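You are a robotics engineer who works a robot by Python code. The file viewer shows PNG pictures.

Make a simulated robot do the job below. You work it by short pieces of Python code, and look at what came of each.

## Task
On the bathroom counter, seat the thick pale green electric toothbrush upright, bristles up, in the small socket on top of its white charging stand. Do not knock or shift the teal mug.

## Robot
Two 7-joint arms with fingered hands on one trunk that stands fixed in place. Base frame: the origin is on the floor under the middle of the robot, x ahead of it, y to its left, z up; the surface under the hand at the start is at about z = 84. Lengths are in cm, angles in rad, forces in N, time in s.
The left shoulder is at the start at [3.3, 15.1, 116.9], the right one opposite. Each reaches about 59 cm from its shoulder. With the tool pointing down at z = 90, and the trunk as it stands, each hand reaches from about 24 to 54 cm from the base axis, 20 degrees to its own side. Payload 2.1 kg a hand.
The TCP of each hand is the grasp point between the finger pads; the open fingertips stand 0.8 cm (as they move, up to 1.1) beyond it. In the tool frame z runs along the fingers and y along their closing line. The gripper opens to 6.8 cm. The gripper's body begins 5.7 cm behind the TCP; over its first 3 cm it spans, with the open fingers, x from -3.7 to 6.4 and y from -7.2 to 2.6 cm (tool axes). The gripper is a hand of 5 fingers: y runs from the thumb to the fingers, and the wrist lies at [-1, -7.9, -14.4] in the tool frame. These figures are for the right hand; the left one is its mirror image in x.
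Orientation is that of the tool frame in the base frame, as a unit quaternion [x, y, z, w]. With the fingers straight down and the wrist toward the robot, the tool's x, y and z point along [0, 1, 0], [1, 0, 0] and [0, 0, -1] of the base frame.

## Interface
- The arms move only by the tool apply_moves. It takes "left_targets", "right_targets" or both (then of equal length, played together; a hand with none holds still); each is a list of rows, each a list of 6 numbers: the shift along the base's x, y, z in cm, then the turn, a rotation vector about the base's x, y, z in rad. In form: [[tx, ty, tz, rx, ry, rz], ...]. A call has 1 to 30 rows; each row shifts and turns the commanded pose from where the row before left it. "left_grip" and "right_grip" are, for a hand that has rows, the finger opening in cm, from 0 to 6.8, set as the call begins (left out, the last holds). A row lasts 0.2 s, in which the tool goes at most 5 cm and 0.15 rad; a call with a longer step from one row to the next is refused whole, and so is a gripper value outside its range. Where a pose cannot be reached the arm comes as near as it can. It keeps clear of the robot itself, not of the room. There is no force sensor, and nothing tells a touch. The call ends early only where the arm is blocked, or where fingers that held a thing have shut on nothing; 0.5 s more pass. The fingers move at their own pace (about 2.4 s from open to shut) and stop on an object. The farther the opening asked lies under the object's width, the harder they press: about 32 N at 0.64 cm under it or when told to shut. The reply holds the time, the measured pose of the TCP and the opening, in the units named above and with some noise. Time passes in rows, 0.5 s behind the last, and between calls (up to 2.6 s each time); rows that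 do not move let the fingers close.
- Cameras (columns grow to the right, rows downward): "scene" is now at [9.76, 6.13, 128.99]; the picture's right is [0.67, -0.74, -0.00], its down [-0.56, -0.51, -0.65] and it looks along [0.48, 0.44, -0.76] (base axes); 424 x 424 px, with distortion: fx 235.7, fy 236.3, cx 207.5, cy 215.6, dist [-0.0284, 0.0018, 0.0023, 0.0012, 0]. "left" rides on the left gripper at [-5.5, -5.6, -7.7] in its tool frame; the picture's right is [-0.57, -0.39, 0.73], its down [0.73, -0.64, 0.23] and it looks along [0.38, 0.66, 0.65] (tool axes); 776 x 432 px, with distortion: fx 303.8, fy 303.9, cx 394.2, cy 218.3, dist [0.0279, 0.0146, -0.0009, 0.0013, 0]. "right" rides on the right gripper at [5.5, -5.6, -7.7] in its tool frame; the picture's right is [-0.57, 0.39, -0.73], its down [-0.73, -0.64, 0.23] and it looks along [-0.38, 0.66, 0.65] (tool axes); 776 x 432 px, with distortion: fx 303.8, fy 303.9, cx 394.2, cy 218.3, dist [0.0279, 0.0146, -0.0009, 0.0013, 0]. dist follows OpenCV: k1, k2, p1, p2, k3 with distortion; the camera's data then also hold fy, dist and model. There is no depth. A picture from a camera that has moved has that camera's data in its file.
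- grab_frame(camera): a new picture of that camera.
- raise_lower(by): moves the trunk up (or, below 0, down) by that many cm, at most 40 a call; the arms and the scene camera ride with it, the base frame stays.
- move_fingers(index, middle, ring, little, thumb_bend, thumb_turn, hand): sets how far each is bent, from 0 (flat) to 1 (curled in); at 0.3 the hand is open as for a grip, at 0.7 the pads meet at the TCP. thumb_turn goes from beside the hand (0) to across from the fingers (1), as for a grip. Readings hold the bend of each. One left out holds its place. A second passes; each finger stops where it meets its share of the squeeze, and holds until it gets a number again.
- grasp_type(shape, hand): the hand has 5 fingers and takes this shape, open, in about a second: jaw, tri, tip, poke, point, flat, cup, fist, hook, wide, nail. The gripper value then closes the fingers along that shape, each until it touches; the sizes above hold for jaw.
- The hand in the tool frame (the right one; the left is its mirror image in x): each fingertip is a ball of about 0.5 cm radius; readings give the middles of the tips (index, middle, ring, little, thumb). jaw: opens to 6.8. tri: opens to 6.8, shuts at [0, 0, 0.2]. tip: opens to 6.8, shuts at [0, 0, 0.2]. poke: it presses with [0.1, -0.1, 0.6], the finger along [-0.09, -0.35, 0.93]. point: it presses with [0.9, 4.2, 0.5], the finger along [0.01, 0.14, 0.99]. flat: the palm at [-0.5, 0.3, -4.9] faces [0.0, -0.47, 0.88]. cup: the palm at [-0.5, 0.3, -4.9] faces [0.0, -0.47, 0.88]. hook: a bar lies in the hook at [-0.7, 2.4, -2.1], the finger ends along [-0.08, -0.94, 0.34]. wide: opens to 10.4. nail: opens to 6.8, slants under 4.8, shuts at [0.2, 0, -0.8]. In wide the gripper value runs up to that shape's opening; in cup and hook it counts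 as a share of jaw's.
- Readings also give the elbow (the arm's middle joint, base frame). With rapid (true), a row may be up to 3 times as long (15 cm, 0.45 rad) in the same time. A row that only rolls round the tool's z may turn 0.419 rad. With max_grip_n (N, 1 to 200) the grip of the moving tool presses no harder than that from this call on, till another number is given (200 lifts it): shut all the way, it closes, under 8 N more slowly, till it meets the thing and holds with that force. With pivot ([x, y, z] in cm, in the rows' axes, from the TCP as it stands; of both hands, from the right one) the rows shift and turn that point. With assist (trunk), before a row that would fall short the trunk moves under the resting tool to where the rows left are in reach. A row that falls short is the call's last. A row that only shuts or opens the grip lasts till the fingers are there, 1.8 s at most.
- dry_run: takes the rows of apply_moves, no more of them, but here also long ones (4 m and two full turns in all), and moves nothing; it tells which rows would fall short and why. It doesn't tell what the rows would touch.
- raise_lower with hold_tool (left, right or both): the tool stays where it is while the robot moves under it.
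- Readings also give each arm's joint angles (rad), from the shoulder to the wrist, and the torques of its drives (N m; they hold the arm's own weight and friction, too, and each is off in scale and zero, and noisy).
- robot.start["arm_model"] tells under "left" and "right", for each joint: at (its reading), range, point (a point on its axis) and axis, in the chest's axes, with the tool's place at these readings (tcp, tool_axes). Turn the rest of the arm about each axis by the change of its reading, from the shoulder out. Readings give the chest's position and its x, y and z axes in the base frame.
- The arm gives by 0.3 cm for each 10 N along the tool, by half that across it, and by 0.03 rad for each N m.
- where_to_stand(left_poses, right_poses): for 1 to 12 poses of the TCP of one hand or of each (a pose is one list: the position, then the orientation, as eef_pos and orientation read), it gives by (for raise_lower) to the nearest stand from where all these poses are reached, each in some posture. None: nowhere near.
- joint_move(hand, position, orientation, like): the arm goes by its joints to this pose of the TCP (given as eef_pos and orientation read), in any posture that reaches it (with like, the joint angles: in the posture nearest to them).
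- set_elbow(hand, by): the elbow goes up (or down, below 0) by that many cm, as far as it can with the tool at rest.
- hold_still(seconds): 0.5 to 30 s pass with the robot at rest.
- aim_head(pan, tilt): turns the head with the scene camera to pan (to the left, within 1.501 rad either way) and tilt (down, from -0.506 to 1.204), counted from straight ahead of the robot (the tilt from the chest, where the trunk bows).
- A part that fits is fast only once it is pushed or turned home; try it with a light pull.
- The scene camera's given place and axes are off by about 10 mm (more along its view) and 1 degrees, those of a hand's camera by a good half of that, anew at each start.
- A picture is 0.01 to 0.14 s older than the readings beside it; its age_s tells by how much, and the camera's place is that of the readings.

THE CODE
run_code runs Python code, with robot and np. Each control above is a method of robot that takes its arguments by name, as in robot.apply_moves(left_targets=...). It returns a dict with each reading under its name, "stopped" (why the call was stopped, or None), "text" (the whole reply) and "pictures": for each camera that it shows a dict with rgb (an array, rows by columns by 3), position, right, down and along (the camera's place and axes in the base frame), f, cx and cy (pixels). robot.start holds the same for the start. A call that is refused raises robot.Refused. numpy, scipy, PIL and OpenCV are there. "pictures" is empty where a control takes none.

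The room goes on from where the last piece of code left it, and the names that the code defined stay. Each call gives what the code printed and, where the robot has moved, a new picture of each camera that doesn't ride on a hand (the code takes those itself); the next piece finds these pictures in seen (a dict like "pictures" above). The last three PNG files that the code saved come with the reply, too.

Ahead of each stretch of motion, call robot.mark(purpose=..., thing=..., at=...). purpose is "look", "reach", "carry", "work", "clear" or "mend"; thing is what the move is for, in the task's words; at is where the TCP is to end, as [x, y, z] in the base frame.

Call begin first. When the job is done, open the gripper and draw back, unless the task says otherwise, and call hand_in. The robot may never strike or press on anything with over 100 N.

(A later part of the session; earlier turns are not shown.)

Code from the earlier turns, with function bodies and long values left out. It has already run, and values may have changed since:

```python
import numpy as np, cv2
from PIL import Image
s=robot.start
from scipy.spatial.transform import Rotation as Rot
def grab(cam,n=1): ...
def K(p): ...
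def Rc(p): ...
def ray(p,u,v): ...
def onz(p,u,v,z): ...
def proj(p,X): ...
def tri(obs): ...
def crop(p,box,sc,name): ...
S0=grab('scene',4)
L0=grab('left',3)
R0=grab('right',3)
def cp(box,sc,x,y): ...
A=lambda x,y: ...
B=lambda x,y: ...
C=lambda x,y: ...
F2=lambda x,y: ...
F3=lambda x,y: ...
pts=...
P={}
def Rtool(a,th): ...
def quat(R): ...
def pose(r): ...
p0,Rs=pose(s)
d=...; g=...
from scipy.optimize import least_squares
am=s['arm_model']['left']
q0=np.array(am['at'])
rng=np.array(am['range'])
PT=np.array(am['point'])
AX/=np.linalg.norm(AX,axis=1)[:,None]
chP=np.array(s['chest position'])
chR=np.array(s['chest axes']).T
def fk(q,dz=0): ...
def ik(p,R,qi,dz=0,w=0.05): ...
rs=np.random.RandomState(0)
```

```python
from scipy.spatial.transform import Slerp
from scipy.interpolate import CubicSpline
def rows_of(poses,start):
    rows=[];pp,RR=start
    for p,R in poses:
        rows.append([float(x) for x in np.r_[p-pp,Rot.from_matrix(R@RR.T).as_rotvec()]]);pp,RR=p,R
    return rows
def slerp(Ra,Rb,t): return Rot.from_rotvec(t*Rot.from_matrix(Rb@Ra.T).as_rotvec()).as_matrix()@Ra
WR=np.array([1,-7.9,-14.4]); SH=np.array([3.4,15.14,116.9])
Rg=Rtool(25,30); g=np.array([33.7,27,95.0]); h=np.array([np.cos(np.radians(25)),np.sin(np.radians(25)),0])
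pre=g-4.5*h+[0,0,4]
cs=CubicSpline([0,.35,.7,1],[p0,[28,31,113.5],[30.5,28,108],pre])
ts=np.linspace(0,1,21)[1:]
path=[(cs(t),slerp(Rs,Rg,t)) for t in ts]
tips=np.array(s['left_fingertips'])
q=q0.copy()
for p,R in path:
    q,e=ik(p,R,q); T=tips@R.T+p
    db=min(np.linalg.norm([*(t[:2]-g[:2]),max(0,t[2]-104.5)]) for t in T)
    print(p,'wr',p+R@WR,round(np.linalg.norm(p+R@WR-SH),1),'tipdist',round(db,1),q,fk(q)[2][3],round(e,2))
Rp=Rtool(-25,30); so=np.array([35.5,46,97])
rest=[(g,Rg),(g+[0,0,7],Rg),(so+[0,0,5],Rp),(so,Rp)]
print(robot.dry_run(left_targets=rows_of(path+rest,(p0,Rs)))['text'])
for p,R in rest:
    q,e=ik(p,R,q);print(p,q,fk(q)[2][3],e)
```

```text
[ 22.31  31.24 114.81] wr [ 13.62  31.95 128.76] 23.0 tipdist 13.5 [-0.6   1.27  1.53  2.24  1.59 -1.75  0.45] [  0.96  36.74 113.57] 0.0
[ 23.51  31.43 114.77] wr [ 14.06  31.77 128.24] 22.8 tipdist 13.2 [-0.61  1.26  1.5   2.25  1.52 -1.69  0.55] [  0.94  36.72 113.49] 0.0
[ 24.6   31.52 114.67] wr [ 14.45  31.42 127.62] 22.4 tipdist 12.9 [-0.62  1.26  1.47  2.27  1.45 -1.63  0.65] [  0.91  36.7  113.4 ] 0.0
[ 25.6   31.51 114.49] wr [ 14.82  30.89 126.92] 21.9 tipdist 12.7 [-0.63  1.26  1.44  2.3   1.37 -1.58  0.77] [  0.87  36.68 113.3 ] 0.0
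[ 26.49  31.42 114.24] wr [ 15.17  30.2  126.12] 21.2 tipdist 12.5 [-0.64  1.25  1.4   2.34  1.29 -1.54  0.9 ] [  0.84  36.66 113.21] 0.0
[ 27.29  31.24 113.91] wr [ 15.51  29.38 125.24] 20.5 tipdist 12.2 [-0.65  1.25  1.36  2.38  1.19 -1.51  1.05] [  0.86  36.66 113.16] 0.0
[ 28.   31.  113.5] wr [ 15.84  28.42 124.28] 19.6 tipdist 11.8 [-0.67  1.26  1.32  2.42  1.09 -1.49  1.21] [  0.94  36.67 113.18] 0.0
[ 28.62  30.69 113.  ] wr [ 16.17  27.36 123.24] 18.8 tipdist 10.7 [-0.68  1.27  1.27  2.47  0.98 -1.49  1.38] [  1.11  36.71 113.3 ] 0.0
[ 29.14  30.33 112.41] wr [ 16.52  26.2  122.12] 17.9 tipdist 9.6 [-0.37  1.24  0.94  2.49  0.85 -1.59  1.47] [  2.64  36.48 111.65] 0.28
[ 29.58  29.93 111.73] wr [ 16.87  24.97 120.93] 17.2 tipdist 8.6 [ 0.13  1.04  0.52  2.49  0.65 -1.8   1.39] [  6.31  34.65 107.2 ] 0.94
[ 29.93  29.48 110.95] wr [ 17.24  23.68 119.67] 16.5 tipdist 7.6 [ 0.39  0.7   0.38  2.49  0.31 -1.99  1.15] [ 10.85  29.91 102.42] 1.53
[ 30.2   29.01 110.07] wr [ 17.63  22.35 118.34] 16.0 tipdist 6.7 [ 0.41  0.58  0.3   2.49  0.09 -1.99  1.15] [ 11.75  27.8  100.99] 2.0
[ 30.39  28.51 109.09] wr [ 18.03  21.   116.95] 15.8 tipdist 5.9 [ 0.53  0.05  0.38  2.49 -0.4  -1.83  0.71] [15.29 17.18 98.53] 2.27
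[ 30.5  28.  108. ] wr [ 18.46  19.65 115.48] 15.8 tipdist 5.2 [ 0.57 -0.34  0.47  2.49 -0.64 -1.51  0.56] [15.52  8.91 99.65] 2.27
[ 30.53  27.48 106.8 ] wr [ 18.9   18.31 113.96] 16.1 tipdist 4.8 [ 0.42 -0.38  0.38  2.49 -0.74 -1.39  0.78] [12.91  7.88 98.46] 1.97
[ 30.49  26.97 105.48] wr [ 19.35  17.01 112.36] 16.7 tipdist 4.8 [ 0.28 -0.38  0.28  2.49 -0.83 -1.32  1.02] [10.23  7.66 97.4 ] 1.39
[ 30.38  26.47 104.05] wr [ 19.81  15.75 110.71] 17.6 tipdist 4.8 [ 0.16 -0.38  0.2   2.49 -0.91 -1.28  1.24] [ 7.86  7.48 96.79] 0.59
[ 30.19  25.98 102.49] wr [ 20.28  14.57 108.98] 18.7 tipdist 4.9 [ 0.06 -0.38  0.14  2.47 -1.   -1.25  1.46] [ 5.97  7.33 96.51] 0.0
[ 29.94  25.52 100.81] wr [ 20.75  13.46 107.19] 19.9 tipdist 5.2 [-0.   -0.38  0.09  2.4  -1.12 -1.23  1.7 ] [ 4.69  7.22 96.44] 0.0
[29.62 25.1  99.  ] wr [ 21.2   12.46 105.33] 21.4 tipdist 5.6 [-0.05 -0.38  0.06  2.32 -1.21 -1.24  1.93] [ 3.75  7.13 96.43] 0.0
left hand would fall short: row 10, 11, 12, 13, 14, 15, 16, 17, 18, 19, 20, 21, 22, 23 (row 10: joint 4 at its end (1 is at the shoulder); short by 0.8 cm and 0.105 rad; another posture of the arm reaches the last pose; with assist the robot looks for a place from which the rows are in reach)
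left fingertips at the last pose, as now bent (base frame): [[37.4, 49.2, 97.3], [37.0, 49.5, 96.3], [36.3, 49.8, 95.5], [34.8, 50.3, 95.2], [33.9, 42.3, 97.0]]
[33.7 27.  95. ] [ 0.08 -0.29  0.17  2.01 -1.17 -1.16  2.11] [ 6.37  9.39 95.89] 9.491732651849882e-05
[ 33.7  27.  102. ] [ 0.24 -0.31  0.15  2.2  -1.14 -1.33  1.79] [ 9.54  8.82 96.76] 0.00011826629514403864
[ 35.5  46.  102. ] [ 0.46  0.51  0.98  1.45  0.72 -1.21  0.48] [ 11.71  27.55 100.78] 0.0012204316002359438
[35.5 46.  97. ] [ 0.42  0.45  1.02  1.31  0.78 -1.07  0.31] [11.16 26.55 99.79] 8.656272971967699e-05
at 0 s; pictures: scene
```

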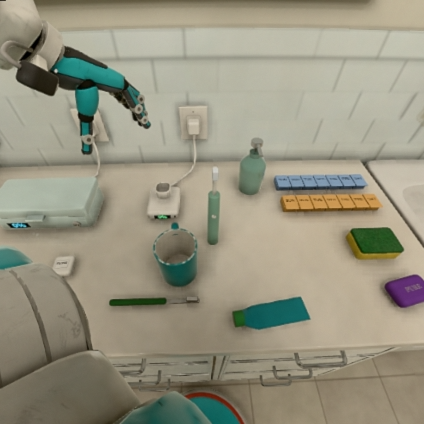

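```python
def overlay(p,box,sc,name,pts=(),lines=()):
    im=Image.fromarray(p['rgb']).crop(box); im=np.array(im.resize((im.width*sc,im.height*sc),Image.BICUBIC))
    tr=lambda X:((proj(p,X)+.5-box[:2])*sc)
    if len(pts):
        for u,v in tr(pts): cv2.drawMarker(im,(int(u),int(v)),(255,0,0),cv2.MARKER_CROSS,10,1)
    for L in lines: cv2.polylines(im,[tr(L).round().astype(np.int32)],False,(255,0,0),1,cv2.LINE_AA)
    Image.fromarray(im).save(name)
TL=tips@Rs.T+p0
overlay(L0,(280,195,400,300),10,'a.png',TL)
overlay(S0,(70,80,165,165),12,'b.png',TL)
print(proj(L0,TL),proj(S0,TL))
crop(L0,(525,200,725,335),7,'c.png')
```

```text
[[376.99 207.07]
 [363.87 226.65]
 [347.61 242.34]
 [314.84 254.17]
 [467.08 395.99]] [[143.11 122.45]
 [138.04 120.05]
 [132.56 115.63]
 [125.03 104.3 ]
 [ 84.05 147.08]]
at 0 s; pictures: a.png, b.png, c.png
```

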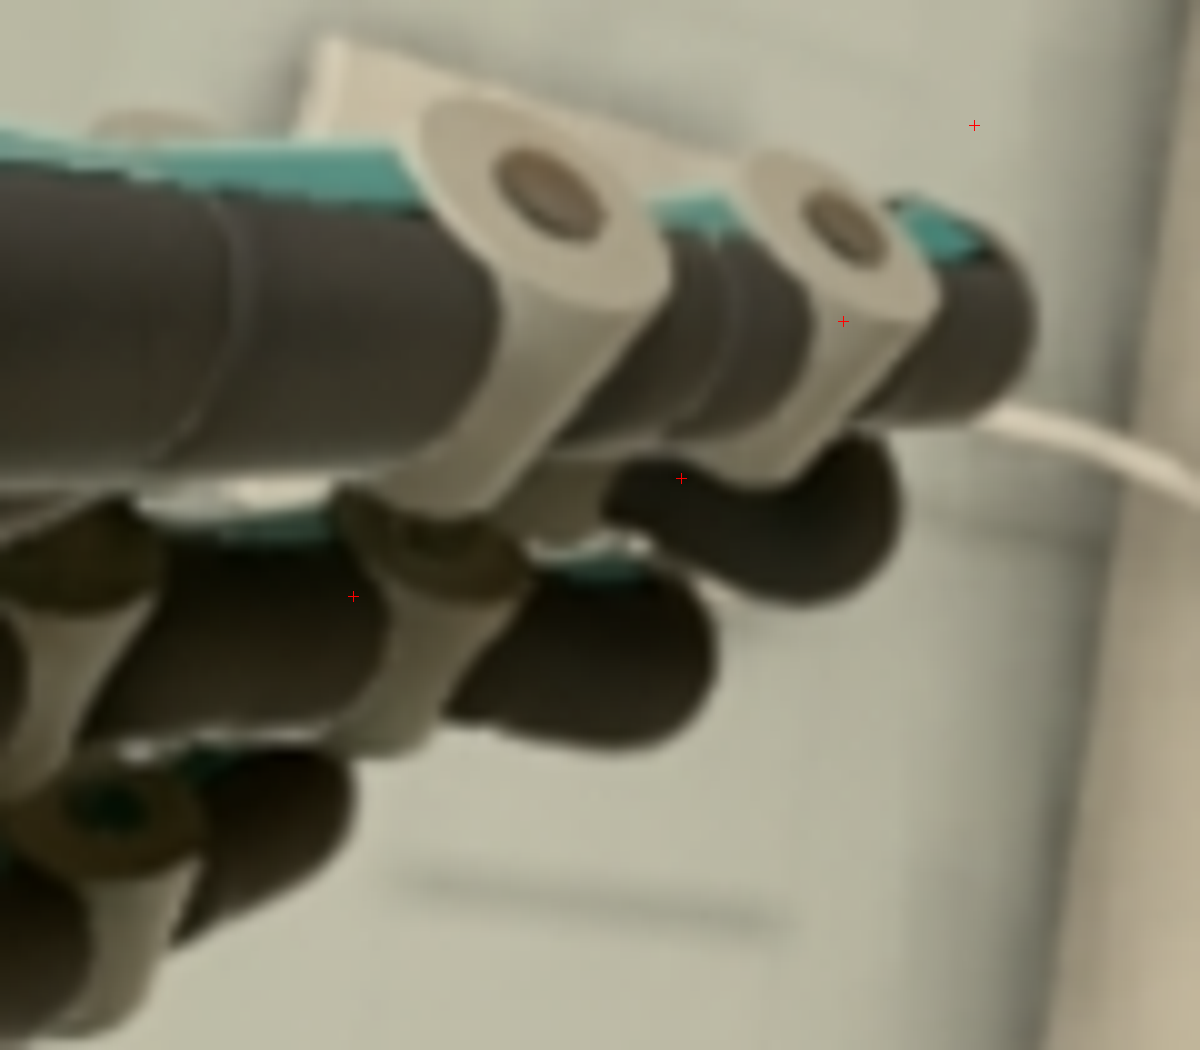

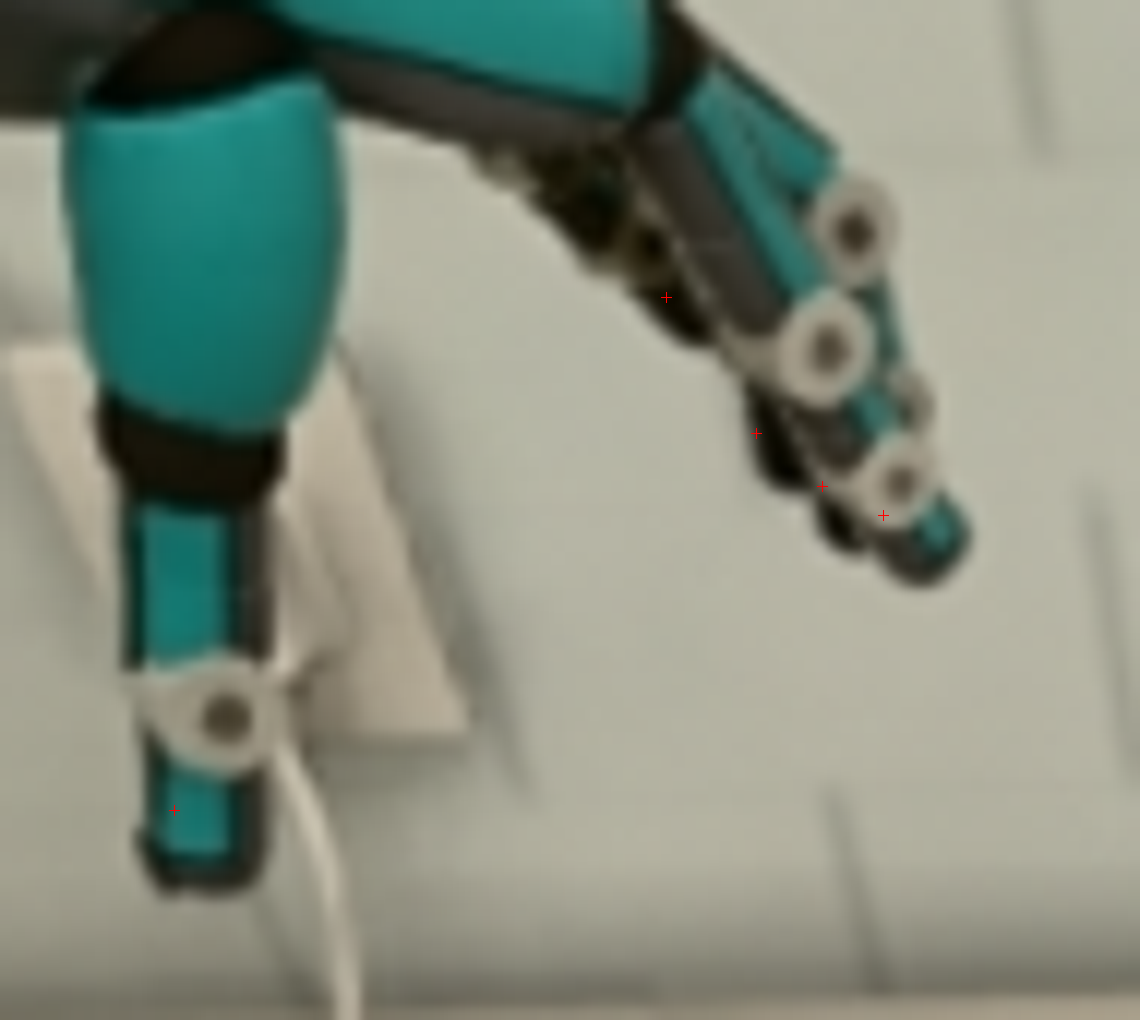

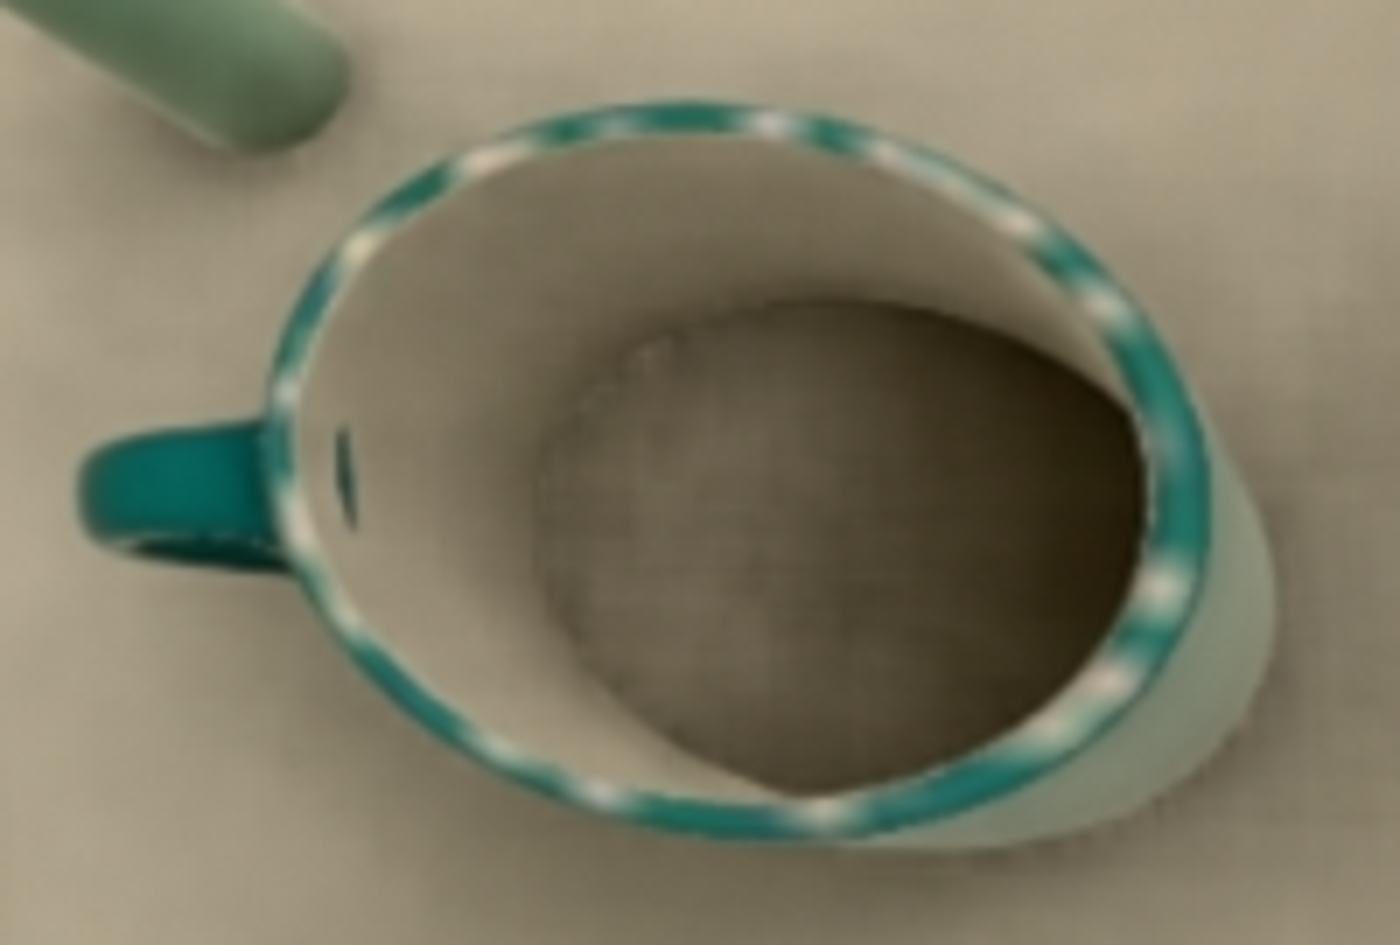

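```python
crop(R0,(390,190,510,290),10,'a.png')
crop(S0,(225,150,424,340),7,'b.png')
crop(L0,(420,0,776,135),4,'c.png')
```

```text
at 0 s; pictures: a.png, b.png, c.png
```

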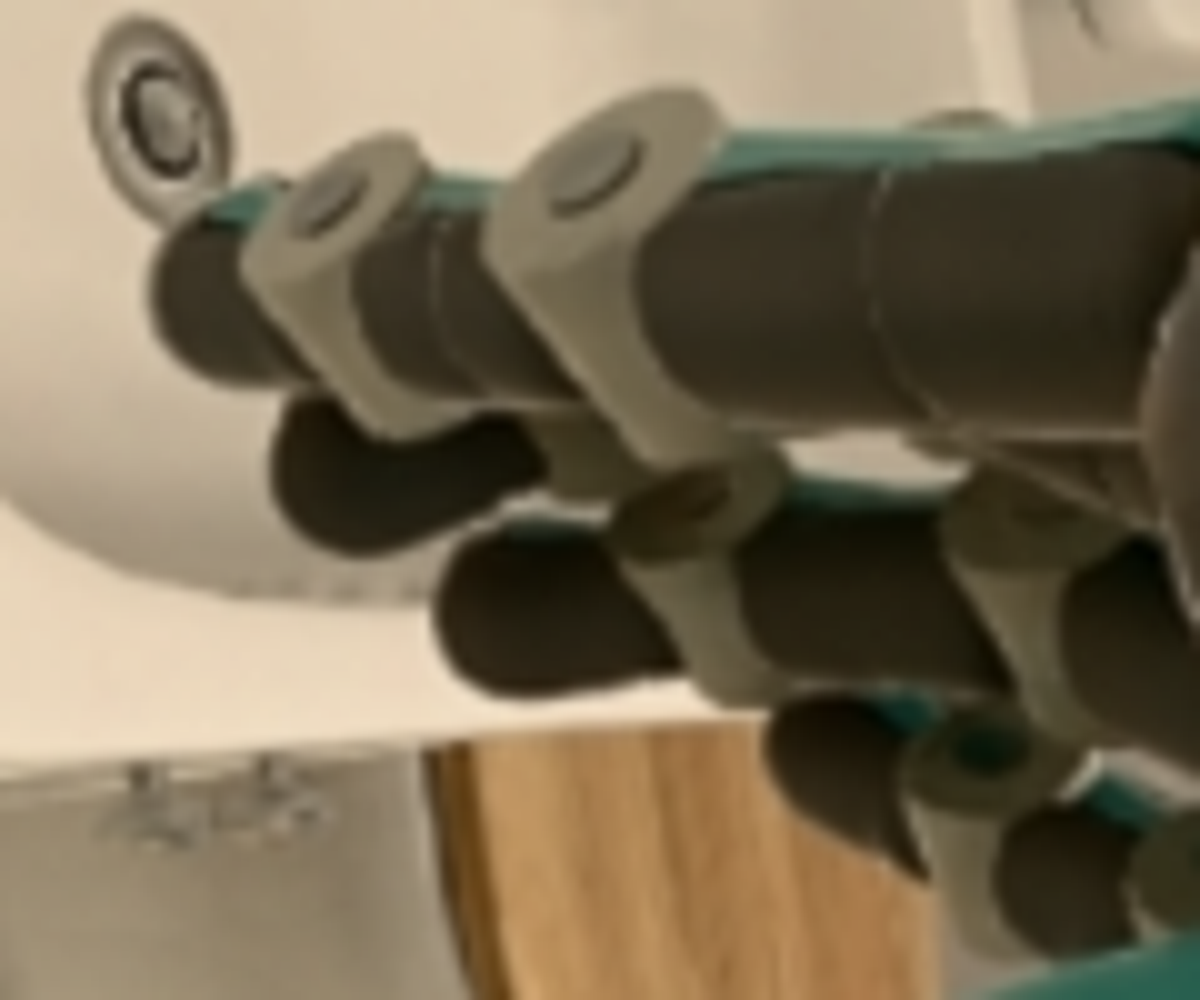

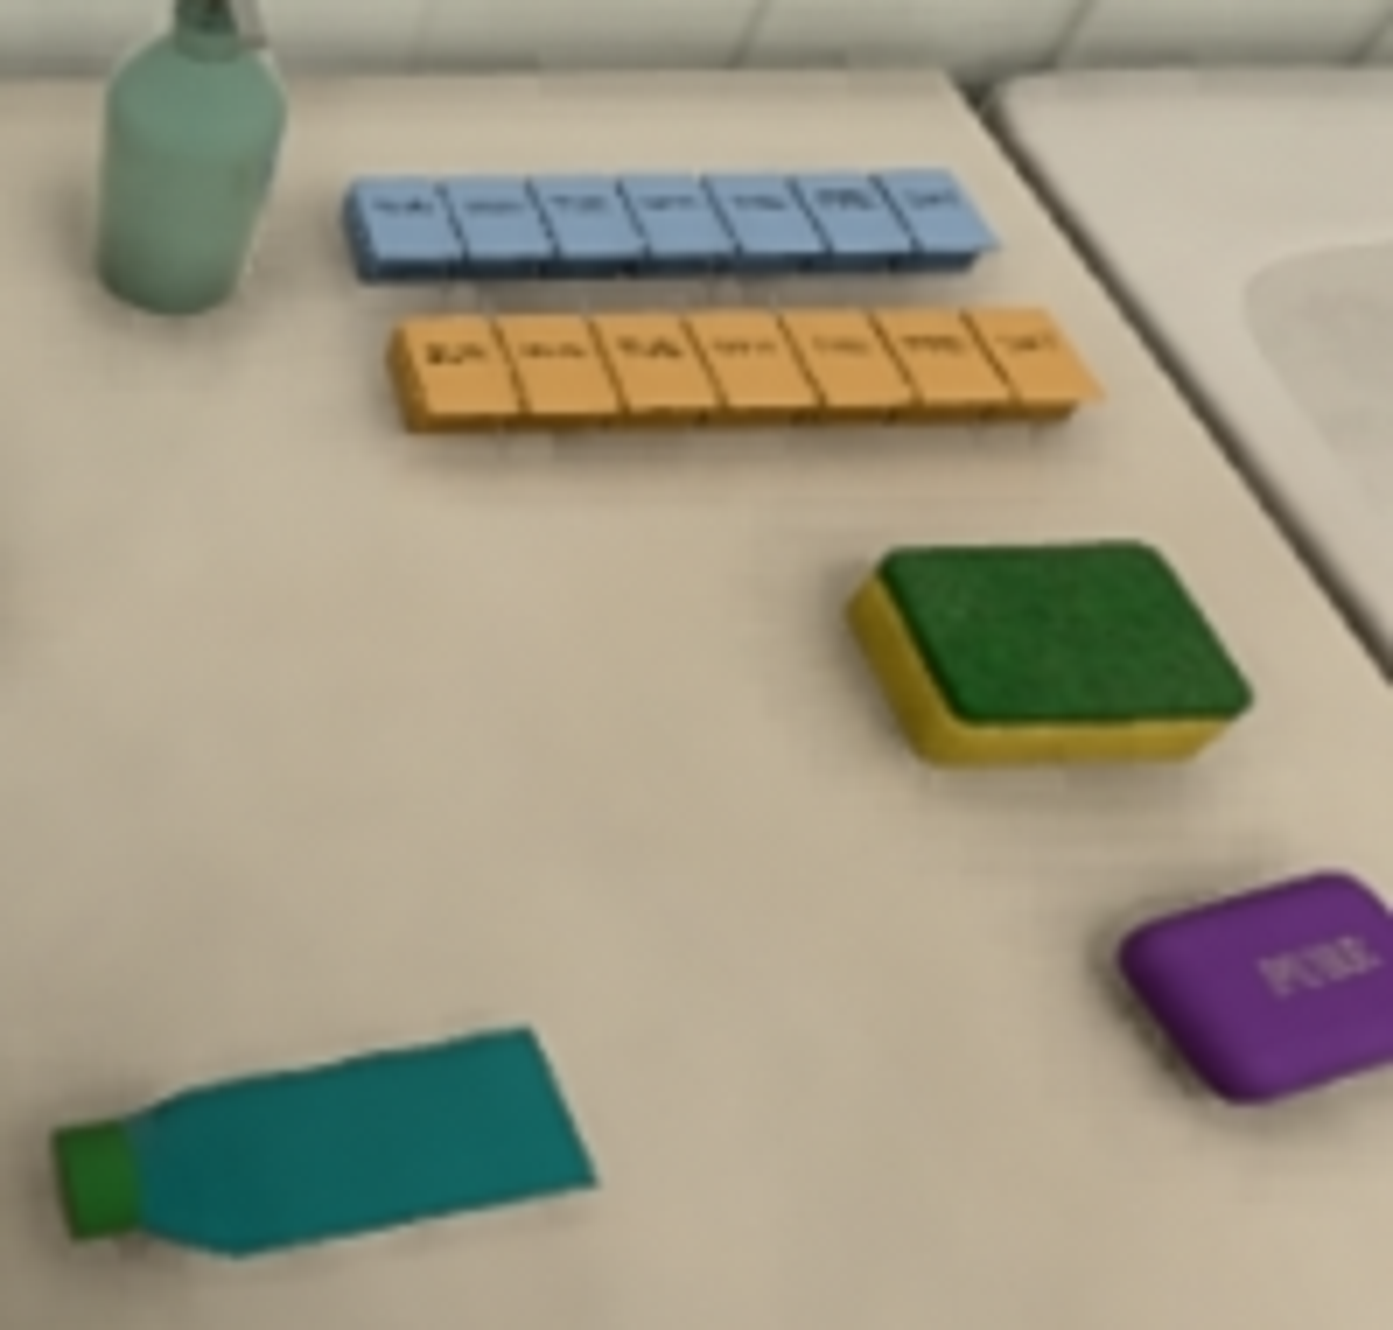

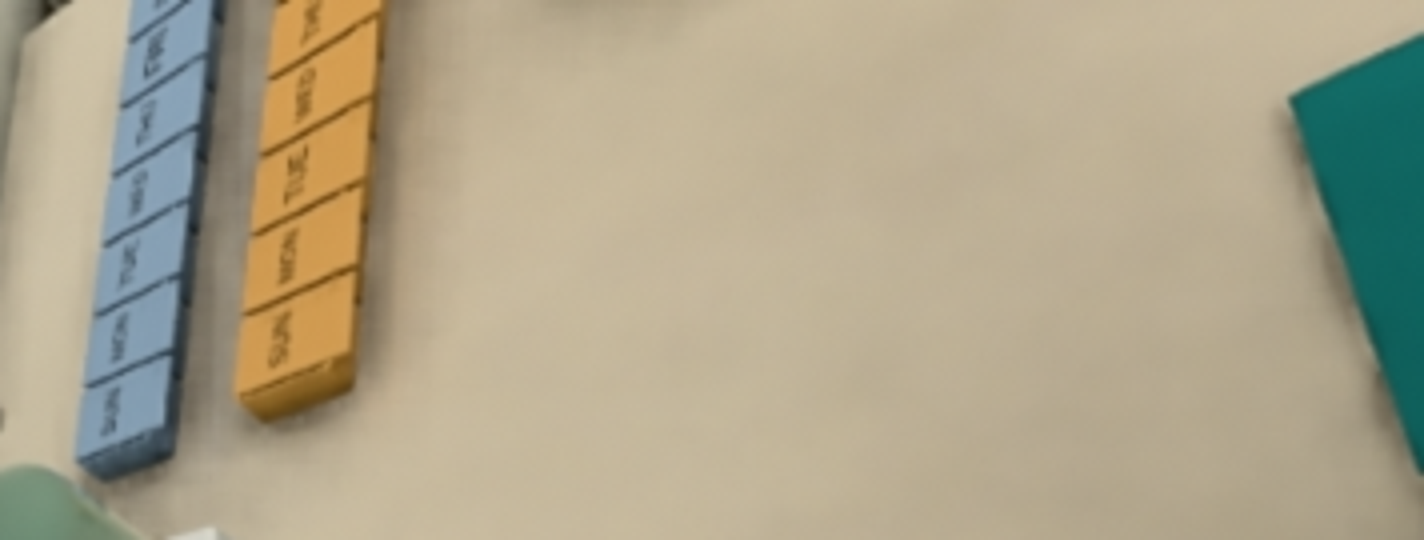

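```python
views={'S0':('scene',S0),'L0':('left',L0),'R0':('right',R0)}
D=lambda x,y:cp((225,150),7,x,y); E=lambda x,y:cp((420,0),4,x,y); G=lambda x,y:cp((525,200),7,x,y)
OBS={k:{'S0':pts[k][0],'L0':pts[k][1]} for k in ['btn','htop','sock','led','dispL','dispR','brist_tl','brist_tr','hbot','pump','thin']}
OBS.update({'oSUN':{'S0':D(455,353),'L0':E(281,338),'R0':F2(358,153)},'oWED':{'S0':D(745,348),'L0':E(306,94),'R0':F2(540,215)},
'bSUN':{'S0':D(404,206),'L0':E(112,410),'R0':F2(357,35)},'bWED':{'S0':D(669,203),'L0':E(138,194),'R0':F2(535,118)},'bFRI':{'S0':D(845,199),'L0':E(155,56),'R0':F2(620,158)},
'oSAT':{'S0':D(1029,344),'R0':F2(662,258)},'tube':{'S0':D(530,1026),'L0':E(1289,98),'R0':F2(252,571)},'tube2':{'S0':D(598,1186),'R0':F2(262,660)},
'pure':{'S0':D(1317,966),'R0':F2(646,541)},'corner':{'S0':D(945,71),'L0':E(24,38),'R0':F2(691,109)},'mugmark':{'S0':C(485,894),'L0':G(346,478)}})
H=lambda x,y:cp((280,195),10,x,y); I=lambda x,y:cp((70,80),12,x,y); J=lambda x,y:cp((390,190),10,x,y)
tipsM=(tips+np.array(s['right_fingertips'])*[-1,1,1])/2
TL=tipsM@Rs.T+p0; TR=(tipsM*[-1,1,1])@Rot.from_quat(s['right_orientation']).as_matrix().T+s['right_eef_pos']
KN=[('L0',TL[0],H(922,315),2),('L0',TL[1],H(797,500),2),('L0',TL[2],H(617,652),2),('L0',TL[3],H(262,805),3),
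('S0',TL[0],I(922,540),1),('S0',TL[1],I(855,512),1),('S0',TL[2],I(795,452),1),('S0',TL[3],I(700,312),1.5),('S0',TL[4],I(205,838),1),
('R0',TR[0],J(255,285),2),('R0',TR[1],J(368,460),2),('R0',TR[2],J(530,605),2),('R0',TR[3],J(850,755),3)]
cams=['scene','left','right']
def corr(p,c):
    R=Rc(p); q=dict(p); q['position']=p['position']+R@c[:3]; R2=R@Rot.from_rotvec(c[3:6]).as_matrix(); q['right'],q['down'],q['along']=R2.T; return q
def BA(extra=None,verbose=True):
    names=list(OBS); X0=np.array([tri([(views[v][1],*uv) for v,uv in OBS[k].items()])[0] for k in names])
    sig=np.r_[[.7,.7,1.2],[.012]*3,[.5]*3,[.008]*3,[.5]*3,[.008]*3]
    def un(x):
        cc={c:x[6*i:6*i+6] for i,c in enumerate(cams)}; V={v:corr(p,cc[c]) for v,(c,p) in views.items()}; return cc,V,dict(zip(names,x[18:].reshape(-1,3)))
    def f(x):
        cc,V,X=un(x); r=[x[:18]/sig]
        for v in V:
            ks=[k for k in names if v in OBS[k]]
            if ks: r.append(((proj(V[v],[X[k] for k in ks])-[OBS[k][v] for k in ks])/(.5 if v[0]=='S' else .8)).ravel())
        for v,Xk,uv,sg in KN: r.append((proj(V[v],Xk)[0]-uv)/sg)
        r.append((X['htop'][:2]-X['hbot'][:2])/.15)
        if extra: r.append(extra(X))
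        return np.concatenate(r)
    r=least_squares(f,np.r_[np.zeros(18),X0.ravel()],loss='soft_l1',f_scale=2); cc,V,X=un(r.x)
    sd=np.sqrt(np.diag(np.linalg.inv(r.jac.T@r.jac)))[18:].reshape(-1,3)
    if verbose:
        for c in cc: print(c,cc[c][:3],np.degrees(cc[c][3:]))
        for i,k in enumerate(names): print(k,X[k],'sd',sd[i],{v:tuple((proj(V[v],X[k])[0]-uv).round(1).tolist()) for v,uv in OBS[k].items()})
        print([(v,(proj(V[v],Xk)[0]-uv).round(1).tolist()) for v,Xk,uv,sg in KN])
    return cc,V,X
cc,V,X=BA()
rim=[G(690,118),G(1178,500),G(780,820),G(283,400),G(400,200),G(1020,222),G(1105,685),G(420,700)]
for z in (92,93,94):
    Q=np.array([onz(V['L0'],*uv,z)[:2] for uv in rim]); c=least_squares(lambda c:np.linalg.norm(Q-c[:2],axis=1)-c[2],[22,26,4]).x; print(z,c,proj(V['S0'],[*c[:2],z]),F3(526,738))
```

```text
scene [-0.09 -0.43  0.15] [-0.14 -0.35 -0.58]
left [ 0.3  -0.81  0.56] [-0.14 -0.51 -0.42]
right [-0.14 -0.52 -0.54] [-0.56 -0.11 -0.06]
btn [32.8  25.97 93.94] sd [0.29 0.18 0.5 ] {'S0': (-0.1, 0.1), 'L0': (-0.1, -0.1)}
htop [33.66 26.79 98.84] sd [0.29 0.17 0.4 ] {'S0': (-0.0, -0.1), 'L0': (0.0, 0.2)}
sock [34.61 44.74 88.77] sd [0.56 0.73 0.97] {'S0': (-0.1, 0.1), 'L0': (-0.1, -0.1)}
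led [32.13 38.02 84.95] sd [0.41 0.48 0.88] {'S0': (-0.0, 0.0), 'L0': (-0.0, -0.0)}
dispL [28.52 41.5  85.07] sd [0.36 0.58 0.92] {'S0': (0.1, -0.1), 'L0': (0.0, 0.1)}
dispR [31.4  38.81 84.85] sd [0.4  0.5  0.89] {'S0': (0.0, -0.0), 'L0': (0.0, 0.0)}
brist_tl [ 32.54  26.2  104.86] sd [0.25 0.14 0.29] {'S0': (0.0, -0.0), 'L0': (0.0, 0.0)}
brist_tr [ 33.09  25.57 104.92] sd [0.25 0.13 0.29] {'S0': (0.1, -0.2), 'L0': (0.2, 0.1)}
hbot [33.63 26.89 83.75] sd [0.3  0.22 0.7 ] {'S0': (-0.3, 0.3), 'L0': (-0.2, -0.7)}
pump [53.94 31.42 98.61] sd [0.74 0.3  0.57] {'S0': (0.0, -0.1), 'L0': (0.1, 0.0)}
thin [17.11 23.92 84.17] sd [0.19 0.21 0.64] {'S0': (0.4, -0.2), 'L0': (0.1, 0.4)}
oSUN [55.37 19.69 85.97] sd [0.72 0.19 0.81] {'S0': (0.2, 0.0), 'L0': (0.0, 0.1), 'R0': (-0.1, -0.1)}
oWED [63.21 12.01 85.8 ] sd [0.93 0.22 0.9 ] {'S0': (0.1, -0.1), 'L0': (-0.3, 0.0), 'R0': (-0.2, 0.4)}
bSUN [61.15 25.32 85.98] sd [0.87 0.27 0.86] {'S0': (0.2, 0.2), 'L0': (0.1, -0.0), 'R0': (0.0, -0.3)}
bWED [69.11 17.74 85.72] sd [1.1  0.23 0.94] {'S0': (0.2, 0.0), 'L0': (-0.1, 0.1), 'R0': (-0.2, 0.0)}
bFRI [74.44 12.58 85.58] sd [1.3  0.26 1.02] {'S0': (0.1, 0.2), 'L0': (-0.2, -0.1), 'R0': (-0.1, -0.2)}
oSAT [71.    4.25 85.66] sd [1.51 0.35 1.27] {'S0': (-0.1, -0.1), 'R0': (0.2, 0.2)}
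tube [35.82  5.3  83.52] sd [0.36 0.23 0.76] {'S0': (-0.1, 0.1), 'L0': (-0.1, -0.1), 'R0': (-0.0, 0.0)}
tube2 [33.11  1.81 83.58] sd [0.33 0.27 0.83] {'S0': (0.0, 0.0), 'R0': (-0.0, -0.0)}
pure [ 50.74 -10.05  86.14] sd [0.64 0.53 0.89] {'S0': (-0.1, -0.0), 'R0': (0.3, 0.1)}
corner [90.87 13.25 83.03] sd [2.   0.33 1.28] {'S0': (-0.3, -0.2), 'L0': (0.2, 0.0), 'R0': (0.3, 0.4)}
mugmark [25.6  29.53 91.96] sd [0.21 0.23 0.52] {'S0': (-0.1, 0.1), 'L0': (-0.0, -0.1)}
[('L0', [0.1, -0.9]), ('L0', [0.1, -0.5]), ('L0', [-0.1, 0.9]), ('L0', [1.4, -1.0]), ('S0', [-0.3, -0.1]), ('S0', [0.3, -0.0]), ('S0', [-0.5, 0.0]), ('S0', [-0.1, 0.5]), ('S0', [-0.2, -0.3]), ('R0', [-0.2, -0.6]), ('R0', [-0.1, -0.4]), ('R0', [0.4, 0.8]), ('R0', [-0.6, -1.7])]
92 [23.68 26.89  3.98] [[176.68 247.92]] (174.83333333333334, 245.5)
93 [23.43 26.83  3.85] [[175.38 245.97]] (174.83333333333334, 245.5)
94 [23.19 26.76  3.71] [[174.02 243.93]] (174.83333333333334, 245.5)
at 0 s; pictures: none, as the robot has not moved
```

```python
g=np.array([33.3,26.7,96.8]); Rg=Rtool(15,30); h=np.array([np.cos(np.radians(15)),np.sin(np.radians(15)),0]); pre=g-4.5*h+[0,0,3]
robot.mark(purpose='reach',thing='pale green electric toothbrush',at=g.tolist())
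r=robot.raise_lower(by=8,hold_tool='left'); print(r['text'])
p1,R1=pose(r); dz=r['chest position'][2]-chP[2]
def bez(P,t):
    P=[np.array(p,float) for p in P]
    while len(P)>1: P=[(1-t)*a+t*b for a,b in zip(P[:-1],P[1:])]
    return P[0]
ts=np.linspace(0,1,19)[1:]
path=[(bez([p1,[29,34,114],[30,29,109],pre],t),slerp(R1,Rg,t)) for t in ts]
q=np.array(r['left_joint angles'])
for p,R in path:
    q,e=ik(p,R,q,dz); T=tips@R.T+p
    db=min(np.linalg.norm([*(t[:2]-g[:2]),max(0,t[2]-105.5)]) for t in T)
    print(p,'wr',p+R@WR,round(np.linalg.norm(p+R@WR-SH-[0,0,dz]),1),'tipdist',round(db,1),q,fk(q,dz)[2][3],round(e,2))
Rp=Rtool(0,30); so=np.array([34,44.1,100])
rest=[(g,Rg),(g+[0,0,8],Rg),(so+[0,0,5],Rp),(so,Rp),(so+[-7,0,4],Rp)]
print(robot.dry_run(left_targets=rows_of(path+rest,(p1,R1)))['text'])
```

```text
time_s: 1.8
left_eef_pos: [21.05, 30.97, 114.73]
left_orientation: [0.707, 0.707, -0.001, -0.001]
left_gripper_width: 6.78
left_shape: jaw
left_bend: [0.3, 0.3, 0.3, 0.3, 0.3, 0.97]
left_fingertips: [[-0.46, 3.79, 0.15], [0.76, 3.89, 0.29], [1.82, 3.88, 0.05], [2.74, 3.74, -1.18], [-0.04, -3.87, 0.08]]
left_joint angles: [-0.7, 0.993, 1.306, 2.403, 1.424, -1.578, 0.269]
left_joint torques: [0.08, 3.81, 1.72, 0.06, 0.0, 0.15, 0.01]
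left_elbow: [-3.19, 34.56, 117.45]
right_eef_pos: [35.7, 0.77, 125.08]
right_orientation: [0.707, 0.707, -0.001, -0.001]
right_gripper_width: 6.79
right_shape: jaw
right_bend: [0.3, 0.3, 0.3, 0.3, 0.3, 0.97]
right_fingertips: [[0.45, 3.84, 0.2], [-0.65, 3.88, 0.34], [-1.83, 3.88, 0.04], [-2.77, 3.7, -1.14], [-0.04, -3.87, 0.13]]
right_joint angles: [1.988, 0.304, -1.384, 1.655, -1.813, 1.693, -1.827]
right_joint torques: [7.47, 0.49, 2.6, -0.59, -0.1, -0.12, -0.02]
right_elbow: [22.73, -19.14, 133.49]
trunk travel left (down, up): [-48.9, 41.5]
chest position: [1.11, 0.21, 125.0]
chest axes: [[0.9993, 0.0, -0.0379], [0.0, 1.0, -0.0017], [0.0379, 0.0017, 0.9993]]
head pan, tilt: [0.735, 0.857]
[ 22.31  31.4  114.57] wr [ 13.62  32.22 128.52] 20.2 tipdist 12.5 [-0.68  0.98  1.28  2.39  1.37 -1.52  0.34] [ -2.92  34.62 116.91] 0.0
[ 23.45  31.7  114.33] wr [ 13.97  32.23 127.77] 20.3 tipdist 12.1 [-0.67  0.97  1.23  2.39  1.29 -1.45  0.44] [ -2.87  34.5  116.58] 0.0
[ 24.47  31.86 114.01] wr [ 14.26  32.03 126.92] 20.2 tipdist 11.8 [-0.65  0.96  1.18  2.39  1.21 -1.4   0.54] [ -2.85  34.32 116.16] 0.0
[ 25.37  31.91 113.61] wr [ 14.51  31.62 125.96] 19.9 tipdist 11.5 [-0.63  0.94  1.12  2.41  1.11 -1.35  0.66] [ -2.85  34.07 115.64] 0.0
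[ 26.17  31.84 113.13] wr [ 14.72  31.02 124.92] 19.5 tipdist 11.2 [-0.61  0.91  1.04  2.43  1.   -1.31  0.78] [ -2.83  33.75 115.  ] 0.0
[ 26.86  31.68 112.58] wr [ 14.9   30.25 123.79] 19.0 tipdist 10.8 [-0.58  0.88  0.96  2.45  0.87 -1.29  0.91] [ -2.76  33.33 114.2 ] 0.0
[ 27.46  31.42 111.95] wr [ 15.08  29.33 122.58] 18.5 tipdist 10.4 [-0.54  0.85  0.87  2.48  0.73 -1.28  1.04] [ -2.64  32.76 113.22] 0.0
[ 27.96  31.09 111.23] wr [ 15.26  28.27 121.31] 18.1 tipdist 9.3 [-0.32  0.66  0.73  2.49  0.58 -1.39  0.98] [ -0.83  29.83 109.1 ] 0.19
[ 28.38  30.69 110.44] wr [ 15.45  27.09 119.97] 17.7 tipdist 8.2 [ 0.03  0.23  0.72  2.49  0.36 -1.57  0.61] [  4.66  21.65 103.95] 0.53
[ 28.71  30.22 109.57] wr [ 15.66  25.81 118.58] 17.4 tipdist 7.2 [ 0.25 -0.13  0.83  2.49  0.17 -1.54  0.3 ] [  9.21  14.17 103.73] 0.77
[ 28.96  29.71 108.62] wr [ 15.89  24.46 117.13] 17.4 tipdist 6.2 [ 0.38 -0.38  0.94  2.49  0.07 -1.41  0.13] [ 11.45   8.91 105.42] 0.82
[ 29.14  29.16 107.6 ] wr [ 16.15  23.05 115.65] 17.6 tipdist 5.6 [ 0.18 -0.38  0.78  2.49 -0.   -1.23  0.41] [  7.75   8.65 104.36] 0.61
[ 29.25  28.57 106.49] wr [ 16.44  21.6  114.13] 18.1 tipdist 5.2 [ 0.03 -0.38  0.63  2.49 -0.13 -1.1   0.67] [  4.79   8.39 104.03] 0.13
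[ 29.29  27.97 105.31] wr [ 16.77  20.14 112.57] 18.9 tipdist 5.1 [-0.08 -0.38  0.52  2.46 -0.28 -0.98  0.93] [  2.72   8.16 104.07] 0.0
[ 29.28  27.35 104.05] wr [ 17.14  18.68 110.99] 19.9 tipdist 5.1 [-0.15 -0.38  0.42  2.41 -0.47 -0.89  1.21] [  1.26   7.95 104.24] 0.0
[ 29.22  26.73 102.71] wr [ 17.55  17.25 109.39] 21.1 tipdist 5.3 [-0.21 -0.38  0.33  2.34 -0.67 -0.84  1.49] [  0.28   7.76 104.43] 0.0
[ 29.11  26.13 101.29] wr [ 17.99  15.87 107.77] 22.5 tipdist 5.5 [-0.24 -0.38  0.26  2.26 -0.87 -0.82  1.78] [ -0.29   7.61 104.58] 0.0
[28.95 25.54 99.8 ] wr [ 18.47  14.55 106.13] 24.1 tipdist 5.6 [-0.25 -0.38  0.21  2.17 -1.05 -0.83  2.06] [ -0.51   7.5  104.67] 0.0
left hand would fall short: row 11 (row 11: joint 4 at its end (1 is at the shoulder); short by 1.1 cm and 0.122 rad; another posture of the arm reaches the last pose; with assist the robot looks for a place from which the rows are in reach)
left fingertips at the last pose, as now bent (base frame): [[27.3, 47.8, 104.3], [26.8, 47.9, 103.3], [26.0, 47.9, 102.5], [24.5, 47.7, 102.3], [27.0, 40.1, 104.0]]
at 2 s; pictures: scene
```

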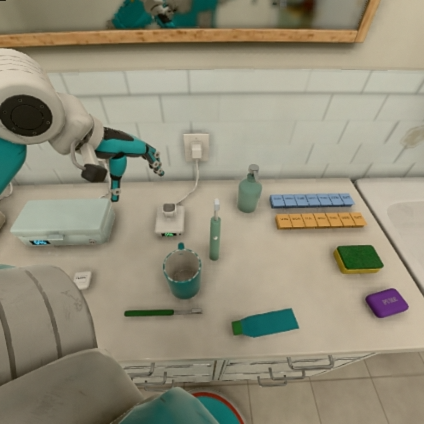

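```python
S1=grab('scene',4)
path=[(bez([p1,[30,37,113],[30.5,32,108],pre],t),slerp(R1,Rg,t)) for t in ts]
for p,R in path:
    T=tips@R.T+p
    db=min(np.linalg.norm([*(t[:2]-g[:2]),max(0,t[2]-105.5)]) for t in T)
    cam=p+R@[-5.5,-5.6,-7.7]
    print(p,'wr',p+R@WR,round(np.linalg.norm(p+R@WR-SH-[0,0,dz]),1),'tipdist',round(db,1),cam,T[:,2].min())
print(robot.dry_run(left_targets=rows_of(path+rest,(p1,R1)))['text'])
crop(S1,(100,135,240,295),8,'a.png');crop(S1,(225,155,424,345),7,'b.png')
```

```text
[ 22.46  31.87 114.41] wr [ 13.77  32.69 128.36] 20.7 tipdist 12.5 [ 16.99  26.18 122.06] 114.14746625679786
[ 23.73  32.58 114.03] wr [ 14.25  33.12 127.47] 21.2 tipdist 12.2 [ 18.38  26.7  121.63] 113.59070519923293
[ 24.85  33.11 113.59] wr [ 14.64  33.28 126.5 ] 21.4 tipdist 12.0 [ 19.65  27.05 121.15] 112.99299939523306
[ 25.84  33.46 113.09] wr [ 14.97  33.18 125.45] 21.4 tipdist 11.9 [ 20.8   27.24 120.63] 112.35643555509934
[ 26.69  33.65 112.53] wr [ 15.23  32.83 124.32] 21.3 tipdist 11.8 [ 21.83  27.28 120.06] 111.68282684044192
[ 27.42  33.68 111.91] wr [ 15.46  32.25 123.12] 21.0 tipdist 11.6 [ 22.75  27.18 119.45] 110.97369069214153
[ 28.03  33.56 111.23] wr [ 15.66  31.47 121.87] 20.6 tipdist 10.4 [ 23.56  26.95 118.79] 110.2302304240692
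[ 28.54  33.31 110.49] wr [ 15.84  30.49 120.57] 20.2 tipdist 9.2 [ 24.28  26.6  118.09] 109.45332081695292
[ 28.94  32.94 109.69] wr [ 16.01  29.34 119.22] 19.8 tipdist 8.0 [ 24.89  26.16 117.34] 108.64349789584072
[ 29.24  32.45 108.83] wr [ 16.19  28.03 117.83] 19.5 tipdist 6.8 [ 25.41  25.62 116.55] 107.80095302133664
[ 29.45  31.85 107.91] wr [ 16.38  26.6  116.42] 19.3 tipdist 5.8 [ 25.84  24.99 115.71] 106.92553136985208
[ 29.58  31.16 106.93] wr [ 16.59  25.05 114.98] 19.3 tipdist 5.0 [ 26.18  24.29 114.82] 106.01673482222553
[ 29.63  30.38 105.89] wr [ 16.83  23.41 113.52] 19.4 tipdist 4.4 [ 26.43  23.53 113.88] 105.07372922392648
[ 29.61  29.52 104.79] wr [ 17.09  21.69 112.05] 19.9 tipdist 4.2 [ 26.61  22.72 112.89] 104.09046206311761
[ 29.53  28.6  103.63] wr [ 17.39  19.93 110.58] 20.6 tipdist 4.2 [ 26.72  21.86 111.85] 102.72173293256279
[ 29.38  27.62 102.41] wr [ 17.71  18.14 109.09] 21.5 tipdist 4.6 [ 26.75  20.97 110.76] 101.22513597221837
[ 29.19  26.6  101.14] wr [ 18.07  16.34 107.61] 22.7 tipdist 5.2 [ 26.71  20.05 109.62] 99.64991609983225
[28.95 25.54 99.8 ] wr [ 18.47  14.55 106.13] 24.1 tipdist 5.6 [ 26.62  19.11 108.41] 98.01709039363064
every row is in reach
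left fingertips at the last pose, as now bent (base frame): [[27.2, 47.7, 104.3], [26.8, 47.8, 103.3], [26.0, 47.8, 102.5], [24.4, 47.6, 102.3], [27.0, 40.0, 104.0]]
at 2 s; pictures: scene, a.png, b.png
```

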